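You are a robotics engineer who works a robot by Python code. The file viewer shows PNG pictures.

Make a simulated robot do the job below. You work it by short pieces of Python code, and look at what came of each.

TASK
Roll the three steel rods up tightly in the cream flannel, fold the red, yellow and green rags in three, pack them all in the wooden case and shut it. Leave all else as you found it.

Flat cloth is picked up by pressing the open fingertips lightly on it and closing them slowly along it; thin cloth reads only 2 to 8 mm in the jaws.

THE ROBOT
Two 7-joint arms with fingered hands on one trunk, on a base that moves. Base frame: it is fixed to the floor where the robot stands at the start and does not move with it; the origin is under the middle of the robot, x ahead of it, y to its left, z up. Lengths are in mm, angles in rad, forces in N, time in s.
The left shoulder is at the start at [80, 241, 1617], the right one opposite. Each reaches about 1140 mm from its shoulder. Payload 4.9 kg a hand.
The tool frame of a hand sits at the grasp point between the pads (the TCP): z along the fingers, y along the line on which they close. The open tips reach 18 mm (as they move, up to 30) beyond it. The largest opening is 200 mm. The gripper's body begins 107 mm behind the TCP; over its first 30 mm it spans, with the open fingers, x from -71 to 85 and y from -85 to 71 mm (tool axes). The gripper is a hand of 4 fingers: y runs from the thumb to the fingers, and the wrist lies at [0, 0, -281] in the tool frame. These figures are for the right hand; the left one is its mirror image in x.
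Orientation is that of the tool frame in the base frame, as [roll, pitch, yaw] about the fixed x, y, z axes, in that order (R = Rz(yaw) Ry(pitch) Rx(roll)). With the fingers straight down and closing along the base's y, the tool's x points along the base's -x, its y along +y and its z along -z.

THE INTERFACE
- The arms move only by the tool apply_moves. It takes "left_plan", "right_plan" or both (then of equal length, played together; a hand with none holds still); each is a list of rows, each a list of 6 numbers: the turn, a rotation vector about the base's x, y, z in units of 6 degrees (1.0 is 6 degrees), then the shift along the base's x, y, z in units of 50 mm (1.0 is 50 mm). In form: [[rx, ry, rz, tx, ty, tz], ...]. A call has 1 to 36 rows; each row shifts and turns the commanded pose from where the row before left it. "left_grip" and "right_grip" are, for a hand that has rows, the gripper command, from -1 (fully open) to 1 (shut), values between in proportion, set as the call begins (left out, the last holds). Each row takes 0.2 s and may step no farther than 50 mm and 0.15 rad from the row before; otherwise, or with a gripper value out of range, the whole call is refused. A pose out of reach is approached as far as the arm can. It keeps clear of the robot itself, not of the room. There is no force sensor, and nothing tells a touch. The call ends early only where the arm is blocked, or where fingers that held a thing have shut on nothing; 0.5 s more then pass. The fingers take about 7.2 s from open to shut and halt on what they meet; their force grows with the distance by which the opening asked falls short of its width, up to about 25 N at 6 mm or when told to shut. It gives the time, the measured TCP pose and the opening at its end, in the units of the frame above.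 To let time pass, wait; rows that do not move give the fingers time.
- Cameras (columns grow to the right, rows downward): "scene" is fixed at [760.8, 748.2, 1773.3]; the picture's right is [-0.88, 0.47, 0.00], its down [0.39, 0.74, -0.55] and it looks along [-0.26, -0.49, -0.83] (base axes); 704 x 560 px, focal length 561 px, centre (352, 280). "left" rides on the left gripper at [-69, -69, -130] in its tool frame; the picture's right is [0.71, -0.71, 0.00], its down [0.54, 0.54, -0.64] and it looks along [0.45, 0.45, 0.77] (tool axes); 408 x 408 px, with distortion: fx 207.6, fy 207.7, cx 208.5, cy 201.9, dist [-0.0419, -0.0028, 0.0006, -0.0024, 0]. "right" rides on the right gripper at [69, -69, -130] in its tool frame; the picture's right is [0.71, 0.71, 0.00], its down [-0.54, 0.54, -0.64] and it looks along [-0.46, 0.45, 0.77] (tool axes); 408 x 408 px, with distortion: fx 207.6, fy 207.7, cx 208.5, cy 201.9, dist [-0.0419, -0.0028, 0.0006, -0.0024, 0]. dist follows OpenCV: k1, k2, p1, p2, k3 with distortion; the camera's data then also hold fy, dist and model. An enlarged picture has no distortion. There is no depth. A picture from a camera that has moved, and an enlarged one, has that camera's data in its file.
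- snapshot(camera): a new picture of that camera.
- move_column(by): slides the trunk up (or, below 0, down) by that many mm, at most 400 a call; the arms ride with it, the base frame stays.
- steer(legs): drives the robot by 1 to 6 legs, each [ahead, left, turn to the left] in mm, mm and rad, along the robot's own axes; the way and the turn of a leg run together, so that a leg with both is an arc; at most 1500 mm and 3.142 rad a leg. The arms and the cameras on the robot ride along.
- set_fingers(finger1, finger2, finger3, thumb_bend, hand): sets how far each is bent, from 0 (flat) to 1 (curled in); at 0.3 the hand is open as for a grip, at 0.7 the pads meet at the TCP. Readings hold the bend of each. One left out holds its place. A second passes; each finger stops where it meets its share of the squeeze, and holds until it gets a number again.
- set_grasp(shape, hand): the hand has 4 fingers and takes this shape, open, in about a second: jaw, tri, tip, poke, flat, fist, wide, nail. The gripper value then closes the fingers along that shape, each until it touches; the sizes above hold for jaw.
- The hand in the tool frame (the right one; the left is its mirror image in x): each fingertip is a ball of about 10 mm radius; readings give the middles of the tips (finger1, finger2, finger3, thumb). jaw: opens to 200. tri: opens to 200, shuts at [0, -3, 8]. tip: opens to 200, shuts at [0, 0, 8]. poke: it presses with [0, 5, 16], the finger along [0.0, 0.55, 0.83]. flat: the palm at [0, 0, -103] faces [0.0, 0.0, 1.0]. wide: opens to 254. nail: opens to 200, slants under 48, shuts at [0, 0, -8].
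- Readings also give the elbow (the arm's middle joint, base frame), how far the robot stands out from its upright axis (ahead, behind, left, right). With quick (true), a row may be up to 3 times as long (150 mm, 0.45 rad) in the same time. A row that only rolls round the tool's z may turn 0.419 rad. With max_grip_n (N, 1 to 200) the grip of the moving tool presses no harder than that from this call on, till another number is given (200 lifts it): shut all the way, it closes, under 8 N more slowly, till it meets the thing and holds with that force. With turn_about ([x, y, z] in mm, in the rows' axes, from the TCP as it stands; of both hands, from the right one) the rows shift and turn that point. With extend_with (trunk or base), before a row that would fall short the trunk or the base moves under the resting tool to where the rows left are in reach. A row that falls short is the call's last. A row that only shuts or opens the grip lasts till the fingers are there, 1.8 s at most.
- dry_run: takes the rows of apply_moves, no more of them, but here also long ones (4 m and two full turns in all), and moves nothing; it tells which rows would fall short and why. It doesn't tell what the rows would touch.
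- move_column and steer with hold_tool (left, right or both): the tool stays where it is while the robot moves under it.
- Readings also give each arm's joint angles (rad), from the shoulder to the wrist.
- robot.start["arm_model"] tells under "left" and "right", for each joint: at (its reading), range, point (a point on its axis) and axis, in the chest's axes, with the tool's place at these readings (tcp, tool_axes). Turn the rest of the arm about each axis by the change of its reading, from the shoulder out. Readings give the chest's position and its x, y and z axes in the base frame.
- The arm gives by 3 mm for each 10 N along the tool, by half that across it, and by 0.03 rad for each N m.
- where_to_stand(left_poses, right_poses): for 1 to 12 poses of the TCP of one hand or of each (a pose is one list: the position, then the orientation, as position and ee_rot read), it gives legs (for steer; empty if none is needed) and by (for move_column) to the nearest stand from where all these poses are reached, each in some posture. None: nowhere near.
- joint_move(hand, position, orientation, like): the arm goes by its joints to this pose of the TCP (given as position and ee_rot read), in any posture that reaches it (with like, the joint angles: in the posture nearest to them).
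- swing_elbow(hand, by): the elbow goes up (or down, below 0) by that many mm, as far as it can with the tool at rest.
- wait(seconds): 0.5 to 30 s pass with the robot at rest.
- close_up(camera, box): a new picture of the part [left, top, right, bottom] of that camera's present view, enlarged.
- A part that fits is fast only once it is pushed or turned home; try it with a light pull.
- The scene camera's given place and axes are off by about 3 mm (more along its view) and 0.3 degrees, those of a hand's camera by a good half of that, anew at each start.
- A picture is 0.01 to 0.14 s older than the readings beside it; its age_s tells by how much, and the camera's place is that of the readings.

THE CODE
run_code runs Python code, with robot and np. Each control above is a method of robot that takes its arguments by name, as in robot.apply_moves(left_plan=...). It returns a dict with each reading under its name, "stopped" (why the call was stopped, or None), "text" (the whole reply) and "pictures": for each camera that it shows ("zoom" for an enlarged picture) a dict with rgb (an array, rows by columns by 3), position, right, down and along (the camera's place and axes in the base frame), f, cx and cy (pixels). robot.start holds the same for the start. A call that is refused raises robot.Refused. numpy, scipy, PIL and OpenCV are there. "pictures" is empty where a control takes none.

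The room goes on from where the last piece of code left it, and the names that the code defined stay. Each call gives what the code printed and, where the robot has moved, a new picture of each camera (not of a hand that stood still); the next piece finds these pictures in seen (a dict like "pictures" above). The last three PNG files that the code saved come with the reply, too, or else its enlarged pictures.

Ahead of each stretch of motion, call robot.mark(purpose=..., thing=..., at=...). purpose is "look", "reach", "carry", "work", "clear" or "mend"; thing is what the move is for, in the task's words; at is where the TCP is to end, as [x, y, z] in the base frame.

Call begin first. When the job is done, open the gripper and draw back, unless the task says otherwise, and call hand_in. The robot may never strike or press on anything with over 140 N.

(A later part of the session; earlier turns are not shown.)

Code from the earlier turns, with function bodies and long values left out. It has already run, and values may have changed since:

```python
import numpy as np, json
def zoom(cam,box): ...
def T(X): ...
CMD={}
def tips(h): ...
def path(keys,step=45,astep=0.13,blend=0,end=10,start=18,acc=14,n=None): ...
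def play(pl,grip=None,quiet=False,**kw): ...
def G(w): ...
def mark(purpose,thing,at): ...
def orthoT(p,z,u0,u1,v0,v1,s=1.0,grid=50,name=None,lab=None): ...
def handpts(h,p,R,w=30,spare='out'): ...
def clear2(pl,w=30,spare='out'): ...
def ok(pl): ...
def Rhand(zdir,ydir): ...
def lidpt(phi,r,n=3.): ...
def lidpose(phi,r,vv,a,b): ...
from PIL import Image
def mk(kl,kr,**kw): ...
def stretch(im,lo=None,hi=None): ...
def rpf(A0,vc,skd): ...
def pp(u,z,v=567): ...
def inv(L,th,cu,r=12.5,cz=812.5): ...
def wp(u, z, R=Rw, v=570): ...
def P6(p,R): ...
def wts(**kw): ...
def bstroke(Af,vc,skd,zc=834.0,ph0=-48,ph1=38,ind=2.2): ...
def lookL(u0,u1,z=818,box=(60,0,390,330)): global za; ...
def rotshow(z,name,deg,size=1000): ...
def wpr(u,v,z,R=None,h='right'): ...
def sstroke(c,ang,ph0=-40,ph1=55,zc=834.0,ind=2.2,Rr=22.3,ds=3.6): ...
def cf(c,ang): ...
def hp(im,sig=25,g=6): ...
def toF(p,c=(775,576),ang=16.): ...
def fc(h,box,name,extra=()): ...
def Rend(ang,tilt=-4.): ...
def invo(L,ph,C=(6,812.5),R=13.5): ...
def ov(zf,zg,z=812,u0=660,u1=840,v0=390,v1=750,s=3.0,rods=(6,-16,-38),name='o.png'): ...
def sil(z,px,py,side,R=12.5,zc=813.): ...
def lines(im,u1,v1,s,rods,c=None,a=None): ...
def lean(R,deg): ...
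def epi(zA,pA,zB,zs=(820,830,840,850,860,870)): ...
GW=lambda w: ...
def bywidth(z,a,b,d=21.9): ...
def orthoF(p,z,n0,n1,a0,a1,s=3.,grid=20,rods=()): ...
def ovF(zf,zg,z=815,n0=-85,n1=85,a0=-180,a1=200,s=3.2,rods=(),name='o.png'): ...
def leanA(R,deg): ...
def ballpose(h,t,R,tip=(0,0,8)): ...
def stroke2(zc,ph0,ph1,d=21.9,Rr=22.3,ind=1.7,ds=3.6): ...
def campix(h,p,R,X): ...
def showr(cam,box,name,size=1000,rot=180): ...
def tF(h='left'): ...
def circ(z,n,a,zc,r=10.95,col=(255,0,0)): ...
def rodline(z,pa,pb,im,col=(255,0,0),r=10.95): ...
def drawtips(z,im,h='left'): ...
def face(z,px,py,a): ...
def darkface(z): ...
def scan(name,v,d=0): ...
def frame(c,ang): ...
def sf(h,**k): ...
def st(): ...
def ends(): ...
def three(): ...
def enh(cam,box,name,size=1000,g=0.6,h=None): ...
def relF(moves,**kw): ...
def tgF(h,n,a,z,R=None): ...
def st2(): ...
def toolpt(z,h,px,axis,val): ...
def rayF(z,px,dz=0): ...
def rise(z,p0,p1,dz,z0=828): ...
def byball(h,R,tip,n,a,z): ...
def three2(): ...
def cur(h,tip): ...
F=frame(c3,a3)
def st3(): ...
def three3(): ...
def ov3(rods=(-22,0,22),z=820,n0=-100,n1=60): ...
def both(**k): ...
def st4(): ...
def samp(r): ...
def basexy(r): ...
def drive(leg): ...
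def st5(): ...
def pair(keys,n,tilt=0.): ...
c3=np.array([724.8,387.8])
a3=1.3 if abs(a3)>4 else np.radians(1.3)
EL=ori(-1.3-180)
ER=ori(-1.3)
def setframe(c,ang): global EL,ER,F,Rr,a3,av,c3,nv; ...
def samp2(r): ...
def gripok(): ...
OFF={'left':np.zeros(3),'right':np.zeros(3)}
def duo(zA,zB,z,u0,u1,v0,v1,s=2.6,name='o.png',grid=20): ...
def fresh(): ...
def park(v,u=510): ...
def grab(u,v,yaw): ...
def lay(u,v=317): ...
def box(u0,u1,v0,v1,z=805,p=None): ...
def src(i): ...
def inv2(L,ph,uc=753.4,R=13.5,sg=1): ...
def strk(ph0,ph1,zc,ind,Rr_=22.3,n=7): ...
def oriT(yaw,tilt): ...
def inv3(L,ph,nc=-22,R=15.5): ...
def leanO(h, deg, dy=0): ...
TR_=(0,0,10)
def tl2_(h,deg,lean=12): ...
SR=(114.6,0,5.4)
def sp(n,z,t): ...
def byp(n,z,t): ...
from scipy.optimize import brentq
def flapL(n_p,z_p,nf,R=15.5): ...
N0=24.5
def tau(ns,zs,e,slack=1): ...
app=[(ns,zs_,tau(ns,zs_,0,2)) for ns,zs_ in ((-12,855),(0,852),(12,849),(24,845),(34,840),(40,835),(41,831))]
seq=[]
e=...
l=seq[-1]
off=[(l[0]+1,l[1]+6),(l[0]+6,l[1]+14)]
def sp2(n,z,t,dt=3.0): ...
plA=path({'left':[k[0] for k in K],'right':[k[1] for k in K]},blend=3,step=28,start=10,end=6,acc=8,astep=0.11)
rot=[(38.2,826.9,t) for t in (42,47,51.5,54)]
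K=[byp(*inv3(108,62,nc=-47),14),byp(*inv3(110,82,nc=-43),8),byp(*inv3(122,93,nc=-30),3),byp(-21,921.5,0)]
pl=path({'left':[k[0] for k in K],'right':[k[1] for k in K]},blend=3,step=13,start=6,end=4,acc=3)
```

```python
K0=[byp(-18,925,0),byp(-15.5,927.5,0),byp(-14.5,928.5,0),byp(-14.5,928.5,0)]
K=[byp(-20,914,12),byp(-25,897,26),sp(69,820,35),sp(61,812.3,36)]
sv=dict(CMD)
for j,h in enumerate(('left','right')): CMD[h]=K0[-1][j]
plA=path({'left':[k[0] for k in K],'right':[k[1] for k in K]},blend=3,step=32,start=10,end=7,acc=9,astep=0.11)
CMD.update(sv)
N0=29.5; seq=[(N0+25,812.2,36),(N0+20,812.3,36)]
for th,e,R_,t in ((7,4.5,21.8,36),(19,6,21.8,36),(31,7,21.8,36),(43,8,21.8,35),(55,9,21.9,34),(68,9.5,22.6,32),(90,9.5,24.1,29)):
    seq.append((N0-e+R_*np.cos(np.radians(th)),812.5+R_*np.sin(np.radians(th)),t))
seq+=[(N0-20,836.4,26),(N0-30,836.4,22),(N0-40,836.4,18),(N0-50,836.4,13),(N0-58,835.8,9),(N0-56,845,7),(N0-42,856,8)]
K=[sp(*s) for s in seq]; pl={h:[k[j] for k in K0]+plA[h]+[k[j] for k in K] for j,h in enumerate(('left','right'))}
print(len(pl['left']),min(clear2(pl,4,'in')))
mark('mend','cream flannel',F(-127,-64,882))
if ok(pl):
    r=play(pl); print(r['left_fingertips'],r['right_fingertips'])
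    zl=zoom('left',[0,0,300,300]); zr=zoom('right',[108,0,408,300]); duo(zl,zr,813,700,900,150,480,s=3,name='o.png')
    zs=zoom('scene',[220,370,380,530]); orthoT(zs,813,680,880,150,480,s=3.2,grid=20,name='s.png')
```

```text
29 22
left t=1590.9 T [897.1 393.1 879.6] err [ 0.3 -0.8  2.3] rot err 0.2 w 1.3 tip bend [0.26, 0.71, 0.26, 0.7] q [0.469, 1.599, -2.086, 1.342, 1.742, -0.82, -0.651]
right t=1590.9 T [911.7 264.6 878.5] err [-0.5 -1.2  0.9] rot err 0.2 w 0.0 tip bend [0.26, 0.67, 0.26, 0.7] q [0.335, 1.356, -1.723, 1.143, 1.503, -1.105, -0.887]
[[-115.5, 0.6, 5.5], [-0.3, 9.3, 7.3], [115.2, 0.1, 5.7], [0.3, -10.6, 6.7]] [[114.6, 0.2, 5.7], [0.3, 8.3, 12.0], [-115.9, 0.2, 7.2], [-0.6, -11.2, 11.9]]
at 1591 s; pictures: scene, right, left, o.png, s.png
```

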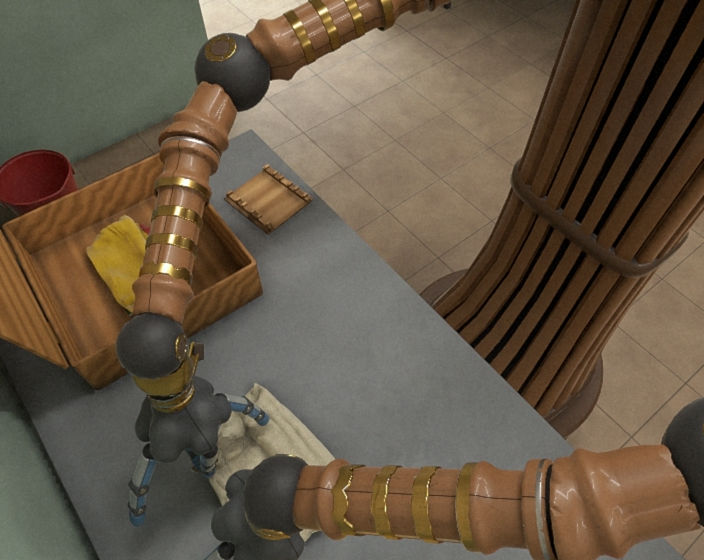

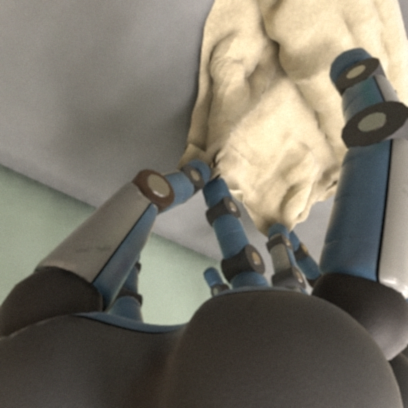

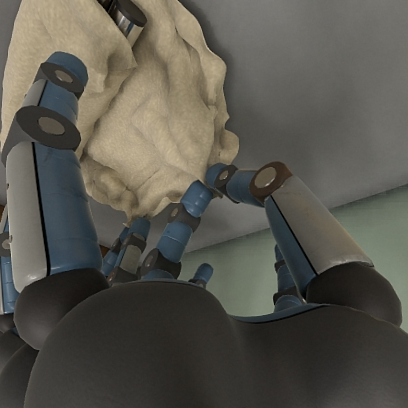

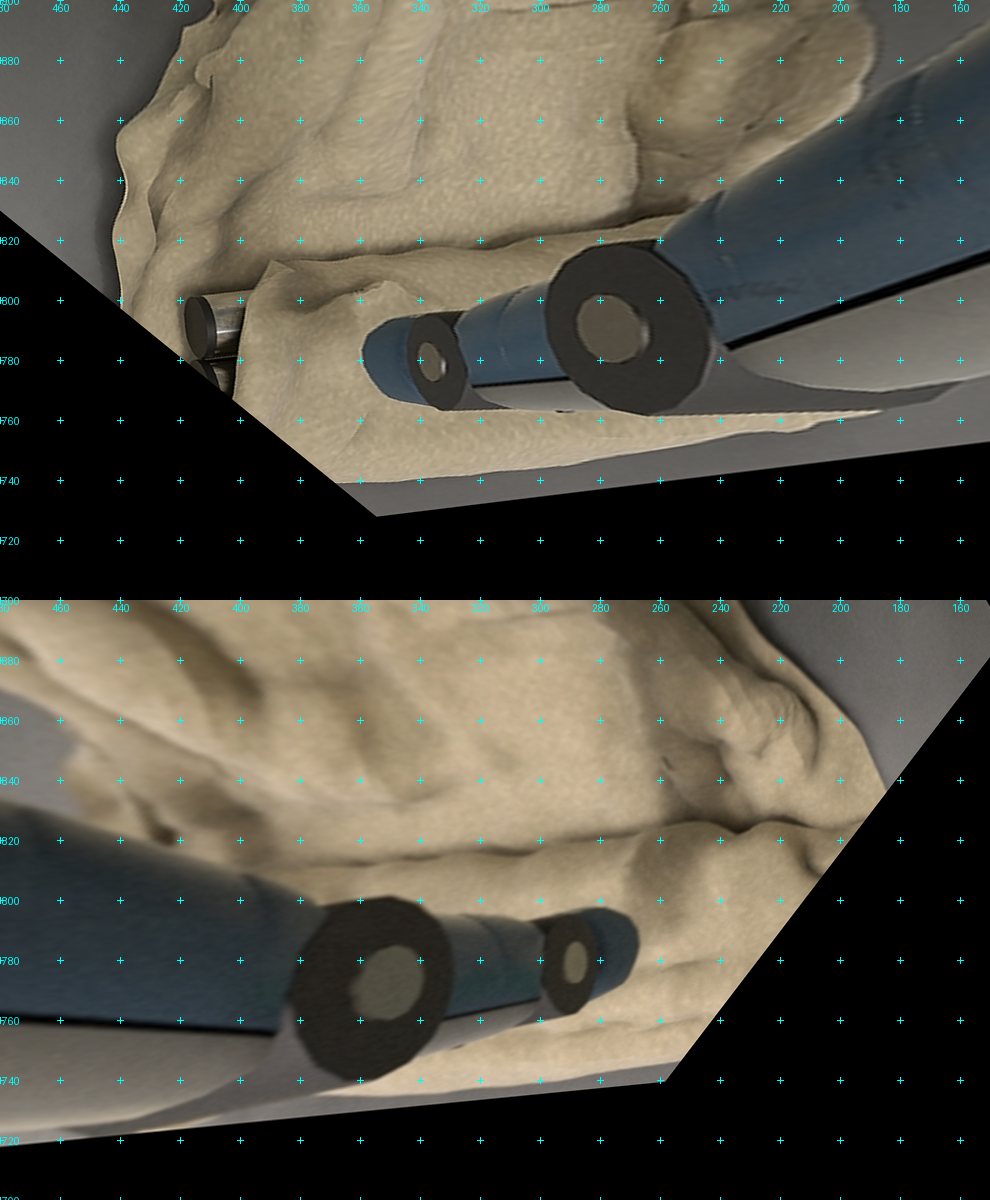

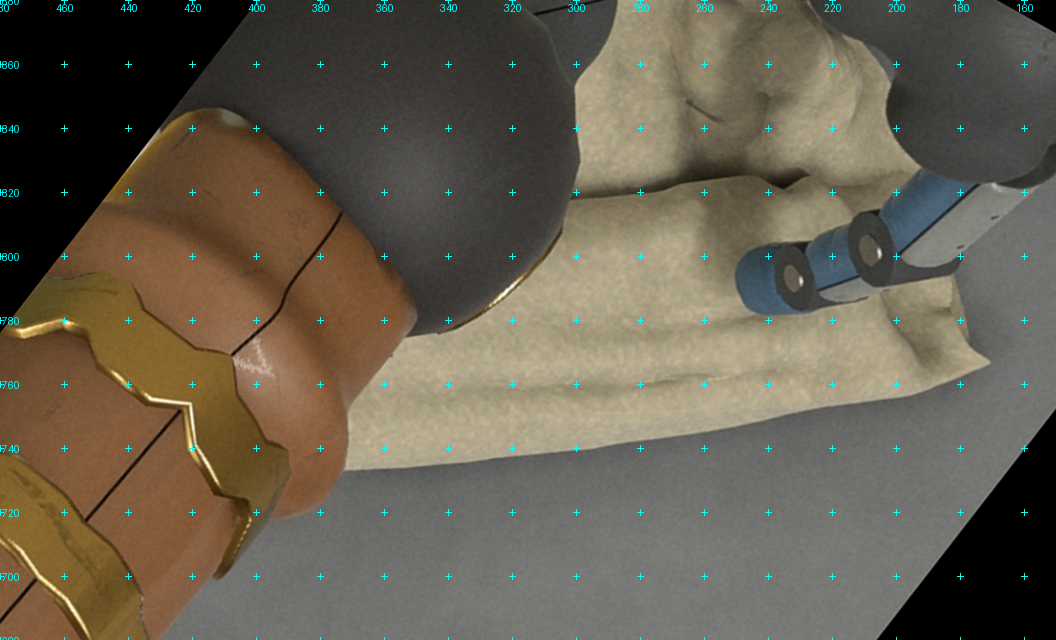

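```python
N0=22.5; NF=-21.5
A_=(N0+14.5,826.9)
tt=brentq(lambda t: flapL(A_[0]-115.3*np.cos(np.radians(t)),A_[1]+115.3*np.sin(np.radians(t)),NF)[0]-132,30,70); print(tt)
K=[sp2(15,857,16,1),sp2(A_[0],846,26,2),sp2(A_[0]+1.5,833,33),sp2(A_[0]+0.3,827.6,37)]
plA=path({'left':[k[0] for k in K],'right':[k[1] for k in K]},blend=3,step=28,start=10,end=6,acc=8,astep=0.11)
K1=[sp2(A_[0],A_[1],t) for t in np.linspace(42,tt,4)]
TL_=(0,-0.7,7); TR_=(0,-1.4,12)
def byp2(n,z,t,dt=0): return ballpose('left',F(n,63,z),tl2_('left',t),TL_),ballpose('right',F(n,-64,z),tl2_('right',t+dt),TR_)
sv=dict(CMD)
for j,h in enumerate(('left','right')): CMD[h]=K1[-1][j]
q=T(K1[-1][0][0]+OFF['left']+K1[-1][0][1].apply(TL_)); print(toF(q,c3,a3),q[2],flapL(toF(q,c3,a3)[0],q[2],NF))
q=T(K1[-1][1][0]+OFF['right']+K1[-1][1][1].apply(TR_)); print(toF(q,c3,a3),q[2],flapL(toF(q,c3,a3)[0],q[2],NF))
K2=[byp2(*inv3(L,ph,nc=NF),t,dt) for ph,L,t,dt in ((96,132.5,46,3),(104,132,35,2),(116,130.5,24,1),(132,128,14,0),(150,125,7,0),(163,123,4,-1),(174,122,5,-1.5))]
plB=path({'left':[k[0] for k in K2],'right':[k[1] for k in K2]},blend=2,step=26,start=10,end=5,acc=6,astep=0.11)
CMD.update(sv)
pl={h:plA[h]+[k[j] for k in K1]+plB[h] for j,h in enumerate(('left','right'))}
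for i in range(len(plA['left']),len(pl['left'])):
    p,R=pl['right'][i]; q=T(p+OFF['right']+R.apply(TR_)); n_=toF(q,c3,a3)[0]; s_=T(p+OFF['right']+R.apply(SR))
    print(round(n_),round(q[2]),np.round(flapL(n_,q[2],NF)).tolist(),'s',round(toF(s_,c3,a3)[0]),round(s_[2]),end=' | ')
print(len(pl['left']),min(clear2(pl,4,'in')))
mark('work','cream flannel',F(54,-64,848))
if ok(pl):
    r=play(pl); print(r['left_fingertips'],r['right_fingertips'])
    zl=zoom('left',[40,60,340,360]); zr=zoom('right',[70,60,370,360]); duo(zl,zr,813,680,860,150,480,s=3,name='o.png')
    zs=zoom('scene',[220,370,380,530]); orthoT(zs,813,680,860,150,480,s=3.2,grid=20,name='s.png')
```

```text
53.83734753095503
[-32.   63.9] 919.1240330797436 (np.float64(131.08881326892308), np.float64(92.69404220482211))
[-31.4 -64.2] 920.7969538542175 (np.float64(132.7893455187577), np.float64(92.97111795969079))
-49 905 [117.0, 83.0] s 37 829 | -44 911 [123.0, 86.0] s 37 829 | -38 916 [128.0, 90.0] s 37 829 | -31 921 [133.0, 93.0] s 37 829 | -30 921 [133.0, 94.0] s 42 831 | -27 920 [133.0, 95.0] s 50 835 | -22 919 [132.0, 98.0] s 62 841 | -16 918 [132.0, 102.0] s 76 849 | -8 915 [131.0, 106.0] s 91 856 | 2 911 [130.0, 112.0] s 106 862 | 12 905 [129.0, 119.0] s 120 867 | 23 896 [128.0, 127.0] s 134 869 | 34 883 [126.0, 138.0] s 148 867 | 45 865 [124.0, 152.0] s 159 859 | 49 850 [123.0, 163.0] s 164 851 | 51 840 [122.0, 171.0] s 166 840 | 51 836 [122.0, 174.0] s 166 835 | 25 22
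left t=1597.1 T [721.9 371.9 844.3] err [ 1.8 -0.8  2.5] rot err 0.1 w 1.3 tip bend [0.26, 0.71, 0.26, 0.7] q [0.564, 1.658, -2.206, 1.829, 1.412, -0.714, -0.143]
right t=1597.1 T [736.6 243.  849.5] err [ 0.5 -1.7  1.3] rot err 0.2 w 0.0 tip bend [0.26, 0.67, 0.26, 0.7] q [0.578, 1.354, -1.874, 1.693, 1.363, -1.091, -0.532]
[[-115.5, 0.6, 5.5], [-0.3, 9.3, 7.3], [115.2, 0.1, 5.7], [0.3, -10.6, 6.7]] [[116.1, -0.5, 5.7], [0.3, 8.3, 12.0], [-115.9, 0.2, 7.2], [0.1, -10.8, 10.8]]
at 1598 s; pictures: scene, right, left, o.png, s.png
```

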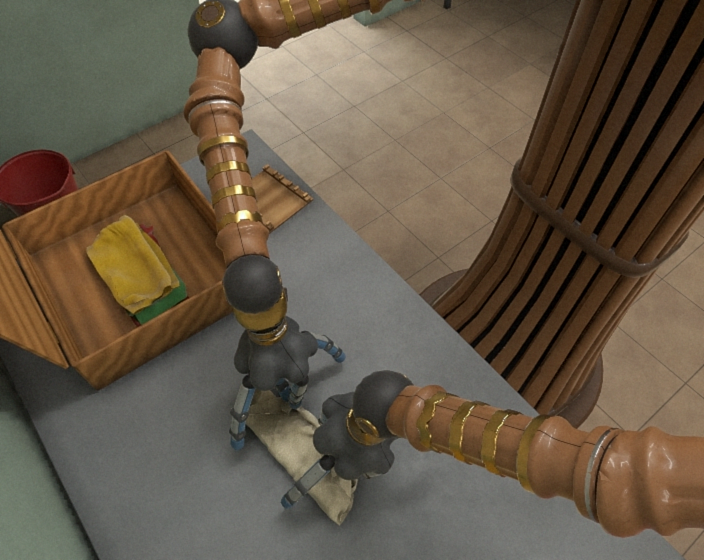

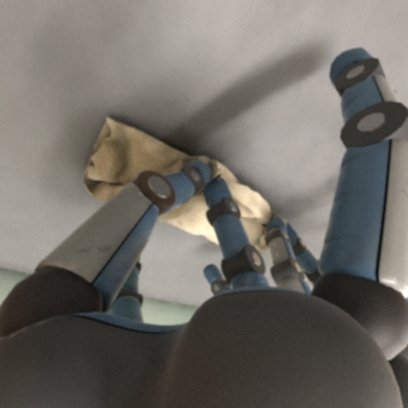

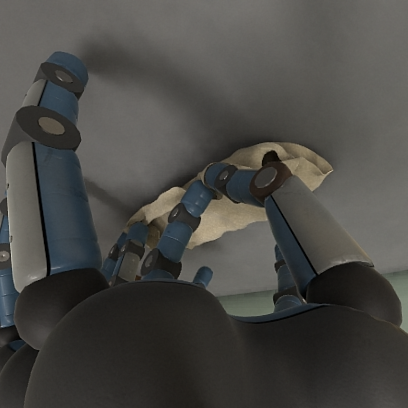

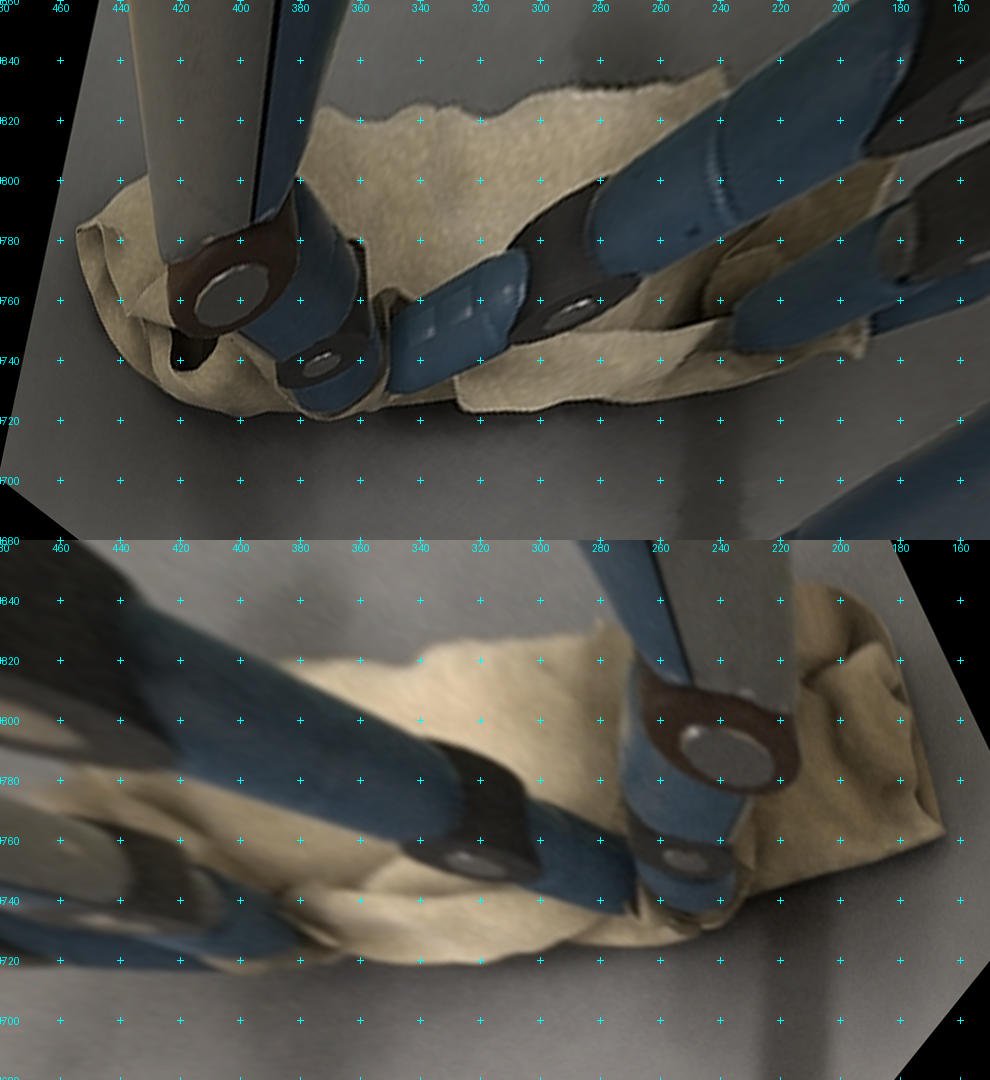

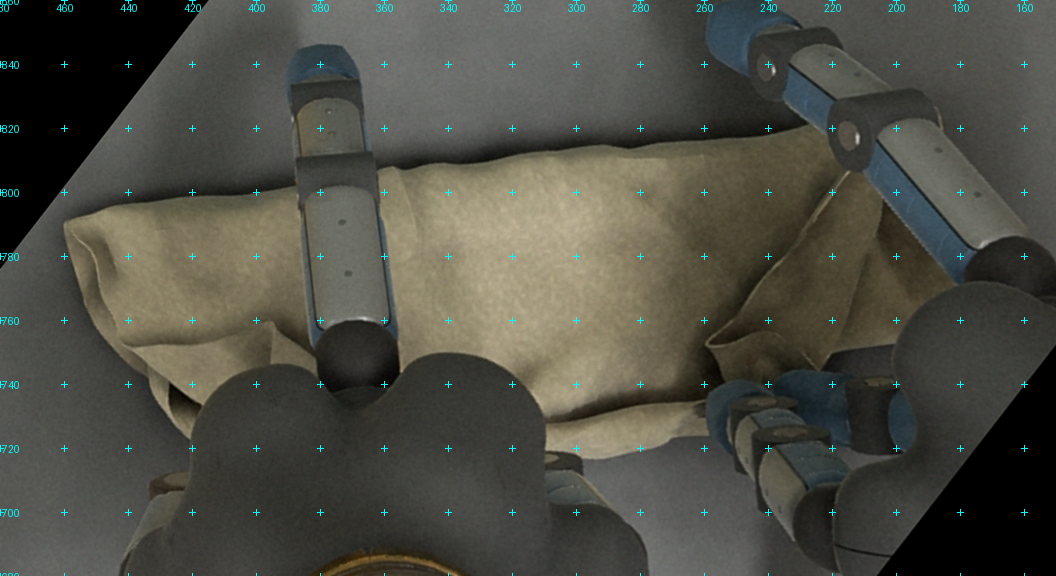

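```python
fresh()
def byq(n,z,t,da,lean,w):
    return ballpose('left',F(n,63+da,z),tl2_('left',t,lean),(0,-0.7,7.5)),ballpose('right',F(n,-64-da,z),tl2_('right',t,lean),(0,-1.4,12 if w==0 else 10))
K=[byq(54,832,3,0,12,0),byq(55.5,826,1.5,0,11,0),byq(56,821,0,0,10,0)]
play({'left':[k[0] for k in K],'right':[k[1] for k in K]},quiet=True)
K=[]
for i in range(8):
    f=min(1,(i+1)/7); g=min(1,(i+1)/4); K.append(byq(56+7*g,821-3*g,0,19*f,10-4*f,1))
for z,o in ((5,2),(14,5),(26,8),(38,10),(46,10)): K.append(byq(63+o,818+z,0,19+o*0.6,6,1))
pl={'left':[k[0] for k in K],'right':[k[1] for k in K]}; print([clear2({h:pl[h][i:i+1] for h in pl},min(42,5.6*i))[0] for i in range(len(K))])
mark('clear','cream flannel',F(73,-89,874))
r=play(pl,grip={'left':G(42),'right':G(42)}); fresh()
zl=zoom('left',[40,60,340,360]); zr=zoom('right',[70,60,370,360]); duo(zl,zr,810,660,860,150,480,s=3,name='o.png')
zs=zoom('scene',[220,370,380,530]); orthoT(zs,813,660,860,150,480,s=3.2,grid=20,name='s.png')
Image.fromarray(np.hstack([np.array(Image.fromarray(z['rgb']).resize((850,850),Image.LANCZOS)) for z in (zl,zr)])).save('l.png')
```

```text
[23, 23, 24, 24, 24, 25, 25, 22, 22, 26, 29, 32, 32]
left t=1605.6 T [695.7 395.  869.5] err [ 0.4 -0.6  0.5] rot err 0.2 w 42.6 tip bend [0.0, 0.62, 0.0, 0.61] q [0.562, 1.719, -2.19, 1.862, 1.562, -0.834, -0.201]
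right t=1605.6 T [718.  220.  872.7] err [ 0.5 -1.1 -0. ] rot err 0.2 w 42.1 tip bend [0.0, 0.62, 0.0, 0.62] q [0.571, 1.408, -1.869, 1.737, 1.401, -1.211, -0.485]
at 1606 s; pictures: scene, right, left, o.png, s.png, l.png
```

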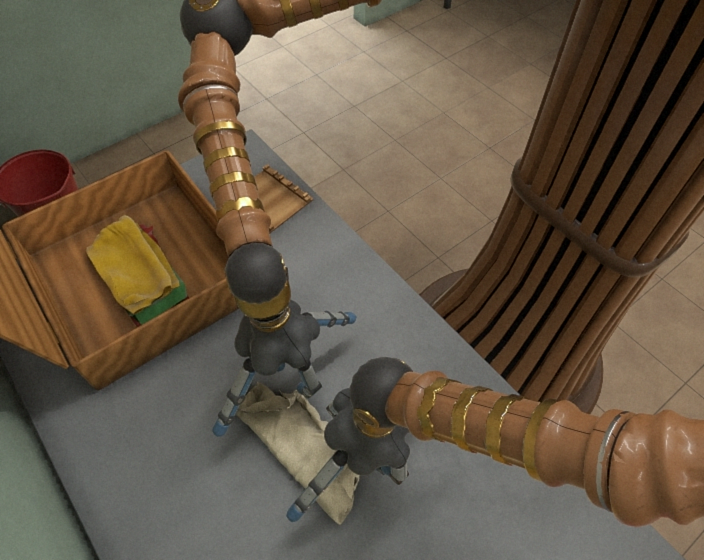

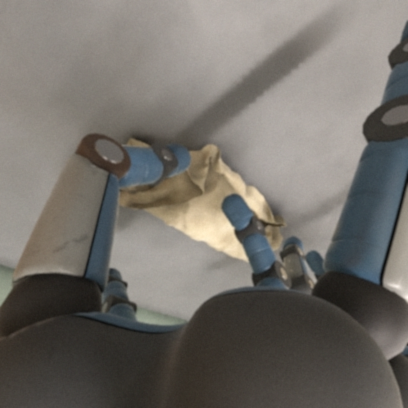

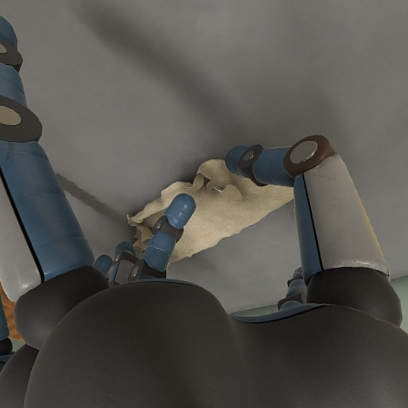

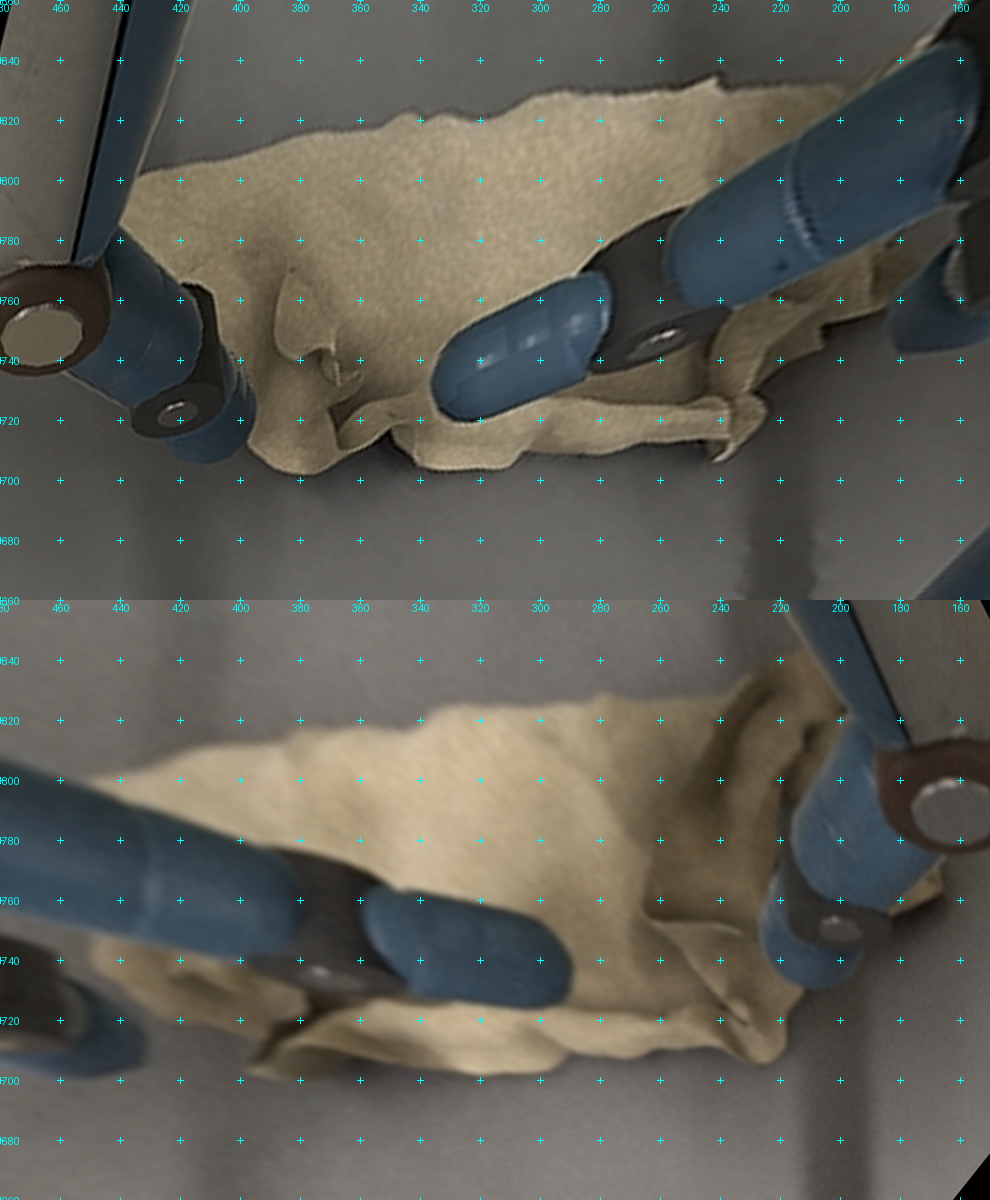

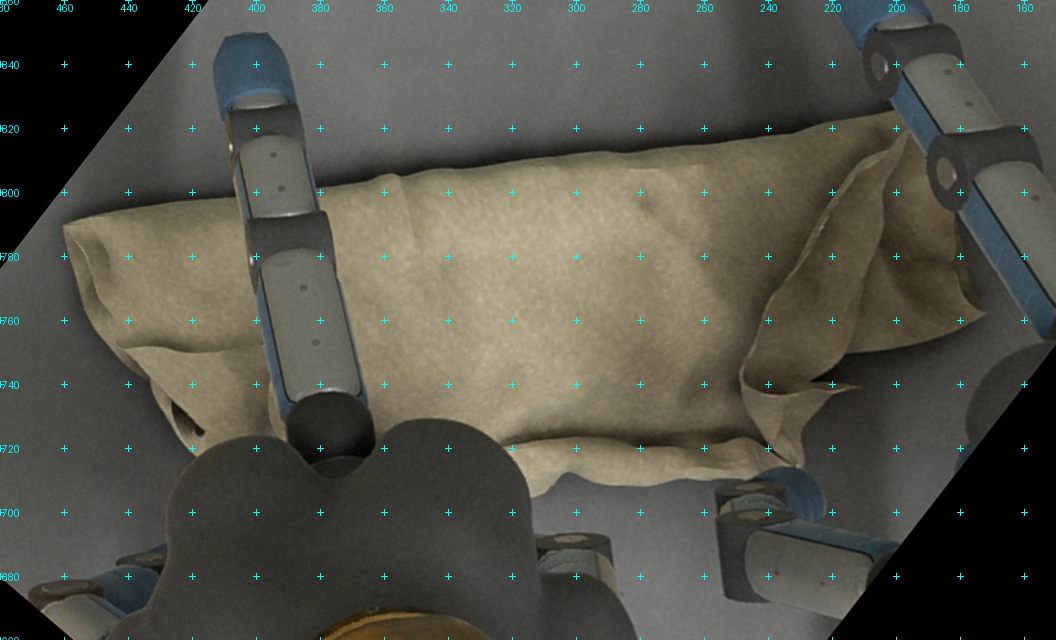

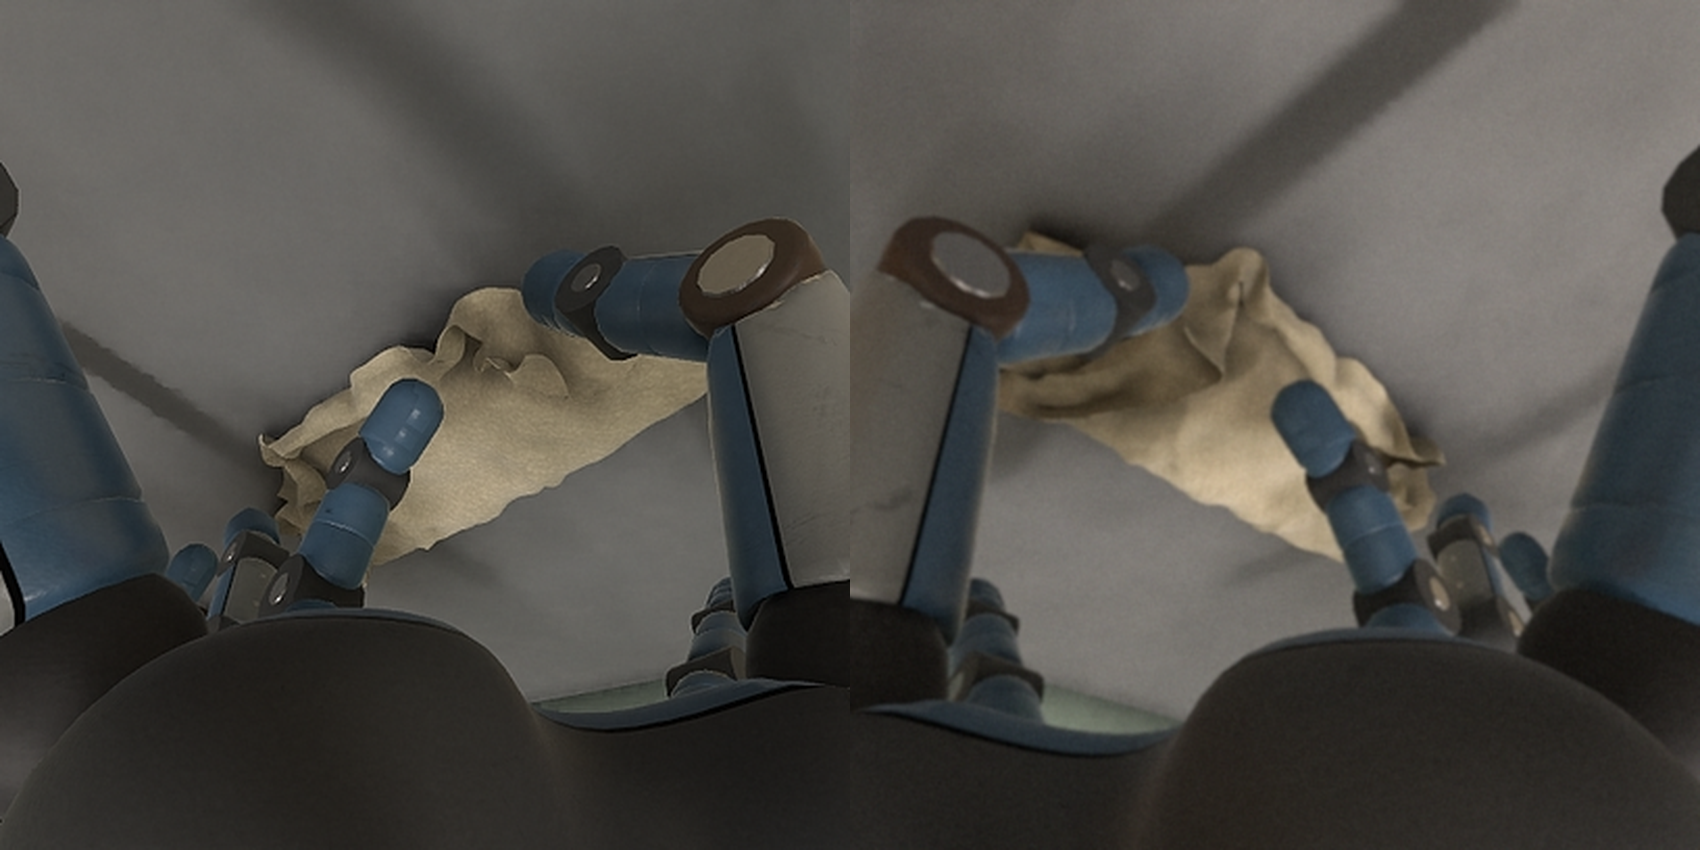

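```python
pts,adv=stroke2(834.3,-35,29,ind=1.8,ds=3.6); print(adv,len(pts),np.round(pts,1).tolist())
TF=(0,31,8); X0,z0=pts[0]
def stp(X,z): return ballpose('left',F(26.5-X,62,z+0.5),EL,TF),ballpose('right',F(28-X,-60,z),ER,TF)
K=[stp(X0-12,z0+24),stp(X0-4,z0+11),stp(X0-1.5,z0+4)]
plA=path({'left':[k[0] for k in K],'right':[k[1] for k in K]},blend=2,step=14,start=8,end=5,acc=4)
K=[stp(*p) for p in pts]; plS={h:plA[h]+[k[j] for k in K] for j,h in enumerate(('left','right'))}; nA=len(plA['left'])
print(min(clear2(plS,42)))
mark('work','cream flannel with the three steel rods',F(-55,-91,840))
if ok(plS):
    play({h:plS[h][:nA+9] for h in plS}); print(tips('left')[[1,3]].round(1),tips('right')[[1,3]].round(1))
    zl=zoom('left',[40,40,340,340]); zr=zoom('right',[70,40,370,340]); duo(zl,zr,810,690,890,150,480,s=3,name='o.png')
    zs=zoom('scene',[200,370,370,540]); orthoT(zs,813,690,890,150,480,s=3.2,grid=20,name='s.png')
    Image.fromarray(np.hstack([np.array(Image.fromarray(z['rgb']).resize((850,850),Image.LANCZOS)) for z in (zl,zr)])).save('l.png')
```

```text
47.80132872726878 15 [[-12.8, 828.5], [-6.4, 830.2], [0.1, 831.5], [6.9, 832.2], [13.7, 832.5], [20.5, 832.4], [27.2, 832.0], [33.8, 831.3], [40.3, 831.6], [46.9, 832.1], [53.7, 832.4], [60.5, 832.5], [67.3, 832.1], [74.0, 831.1], [80.5, 829.7]]
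27
left t=1609.0 T [783.  410.2 841.1] err [ 0.7 -0.4  1.6] rot err 0.2 w 43.9 tip bend [0.0, 0.62, 0.0, 0.61] q [0.447, 1.637, -2.194, 1.539, 1.67, -0.948, -0.414]
right t=1609.0 T [802.3 227.5 840.6] err [-0.2 -0.7  1. ] rot err 0.3 w 41.9 tip bend [0.0, 0.62, 0.0, 0.62] q [0.386, 1.388, -1.873, 1.395, 1.431, -1.246, -0.632]
[[786.8 380.6 833.5]
 [779.2 441.4 833.1]] [[797.7 257.1 832.2]
 [806.2 196.8 831.6]]
at 1609 s; pictures: scene, right, left, o.png, s.png, l.png
```

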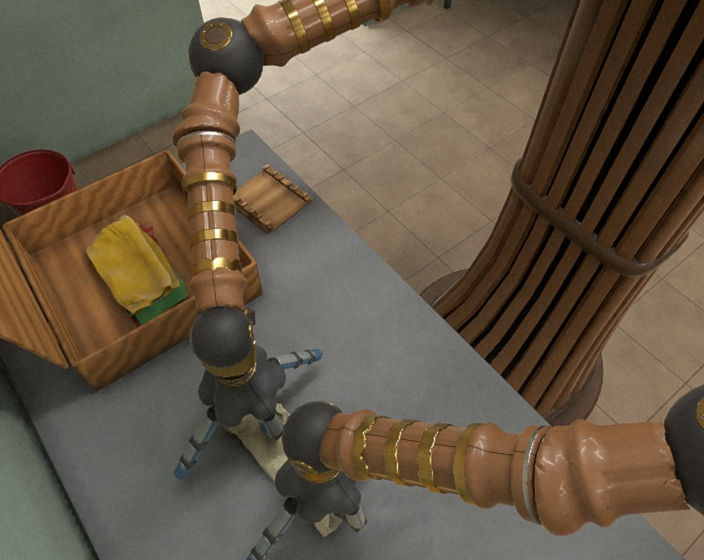

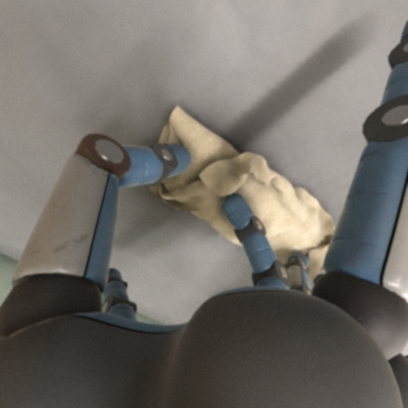

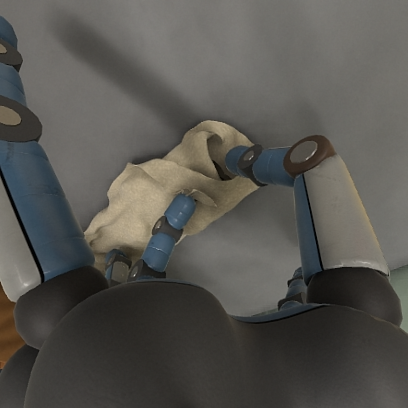

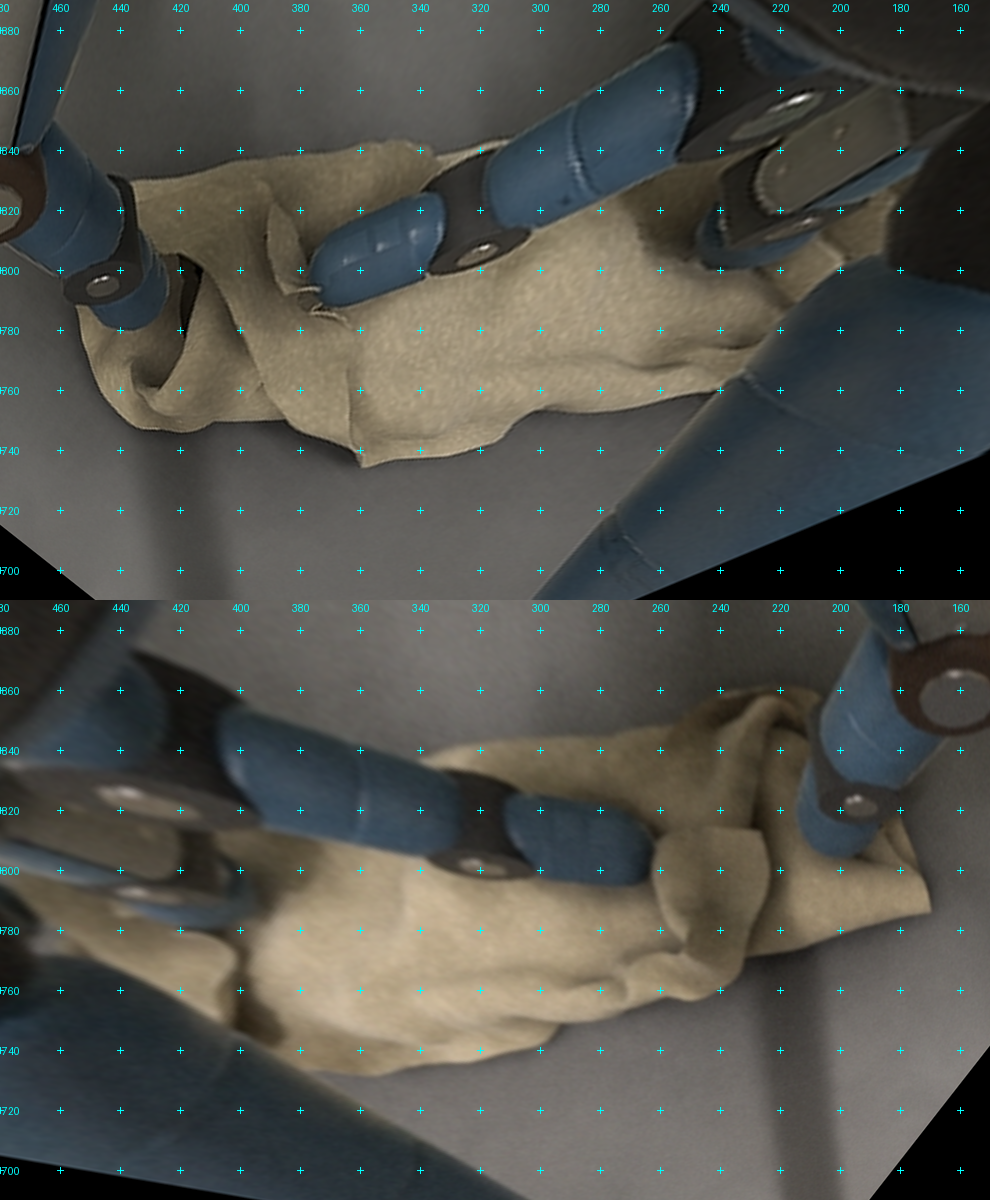

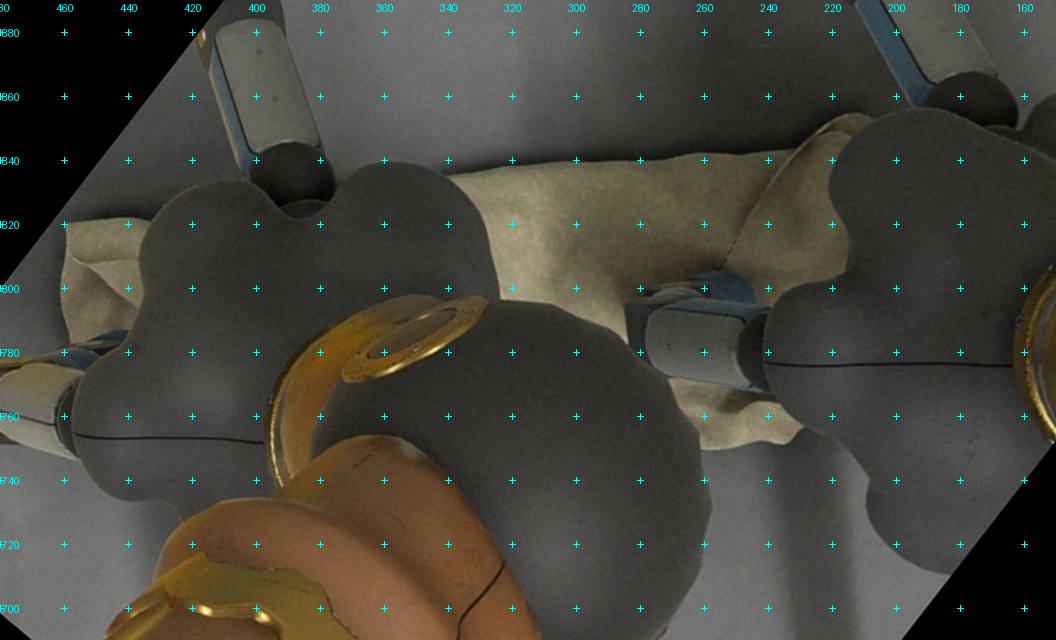

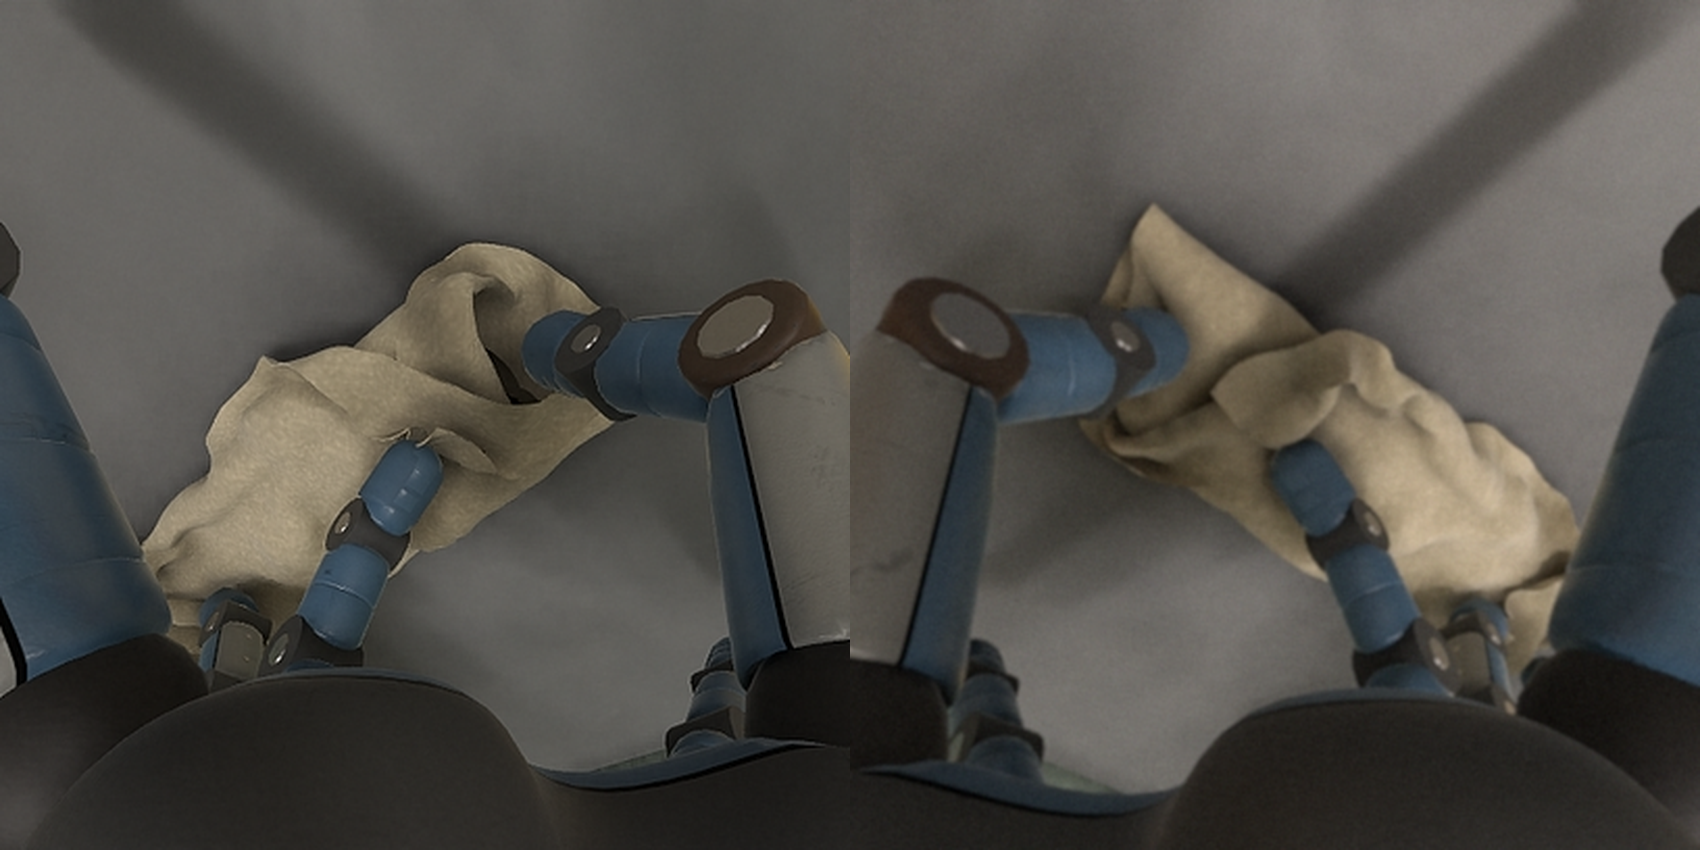

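```python
play({h:plS[h][nA+9:] for h in plS}); print(tips('left')[[1,3]].round(1),tips('right')[[1,3]].round(1))
zl=zoom('left',[40,10,340,310]); zr=zoom('right',[70,10,370,310]); duo(zl,zr,812,710,910,150,480,s=3,name='o.png')
zs=zoom('scene',[200,370,370,540]); orthoT(zs,813,710,910,150,480,s=3.2,grid=20,name='s.png')
Image.fromarray(np.hstack([np.array(Image.fromarray(z['rgb']).resize((850,850),Image.LANCZOS)) for z in (zl,zr)])).save('l.png')
```

```text
left t=1610.6 T [822.6 414.4 841. ] err [ 0.4 -1.   3.3] rot err 0.4 w 44.2 tip bend [0.0, 0.62, 0.0, 0.61] q [0.419, 1.609, -2.171, 1.401, 1.728, -0.979, -0.529]
right t=1610.6 T [842.5 231.9 839.9] err [ 0.  -1.   2.1] rot err 0.2 w 43.0 tip bend [0.0, 0.62, 0.0, 0.62] q [0.318, 1.384, -1.852, 1.232, 1.478, -1.244, -0.737]
[[825.5 384.3 833.6]
 [818.8 445.5 832.8]] [[837.9 263.  834. ]
 [846.4 201.3 830.9]]
at 1611 s; pictures: scene, right, left, o.png, s.png, l.png
```

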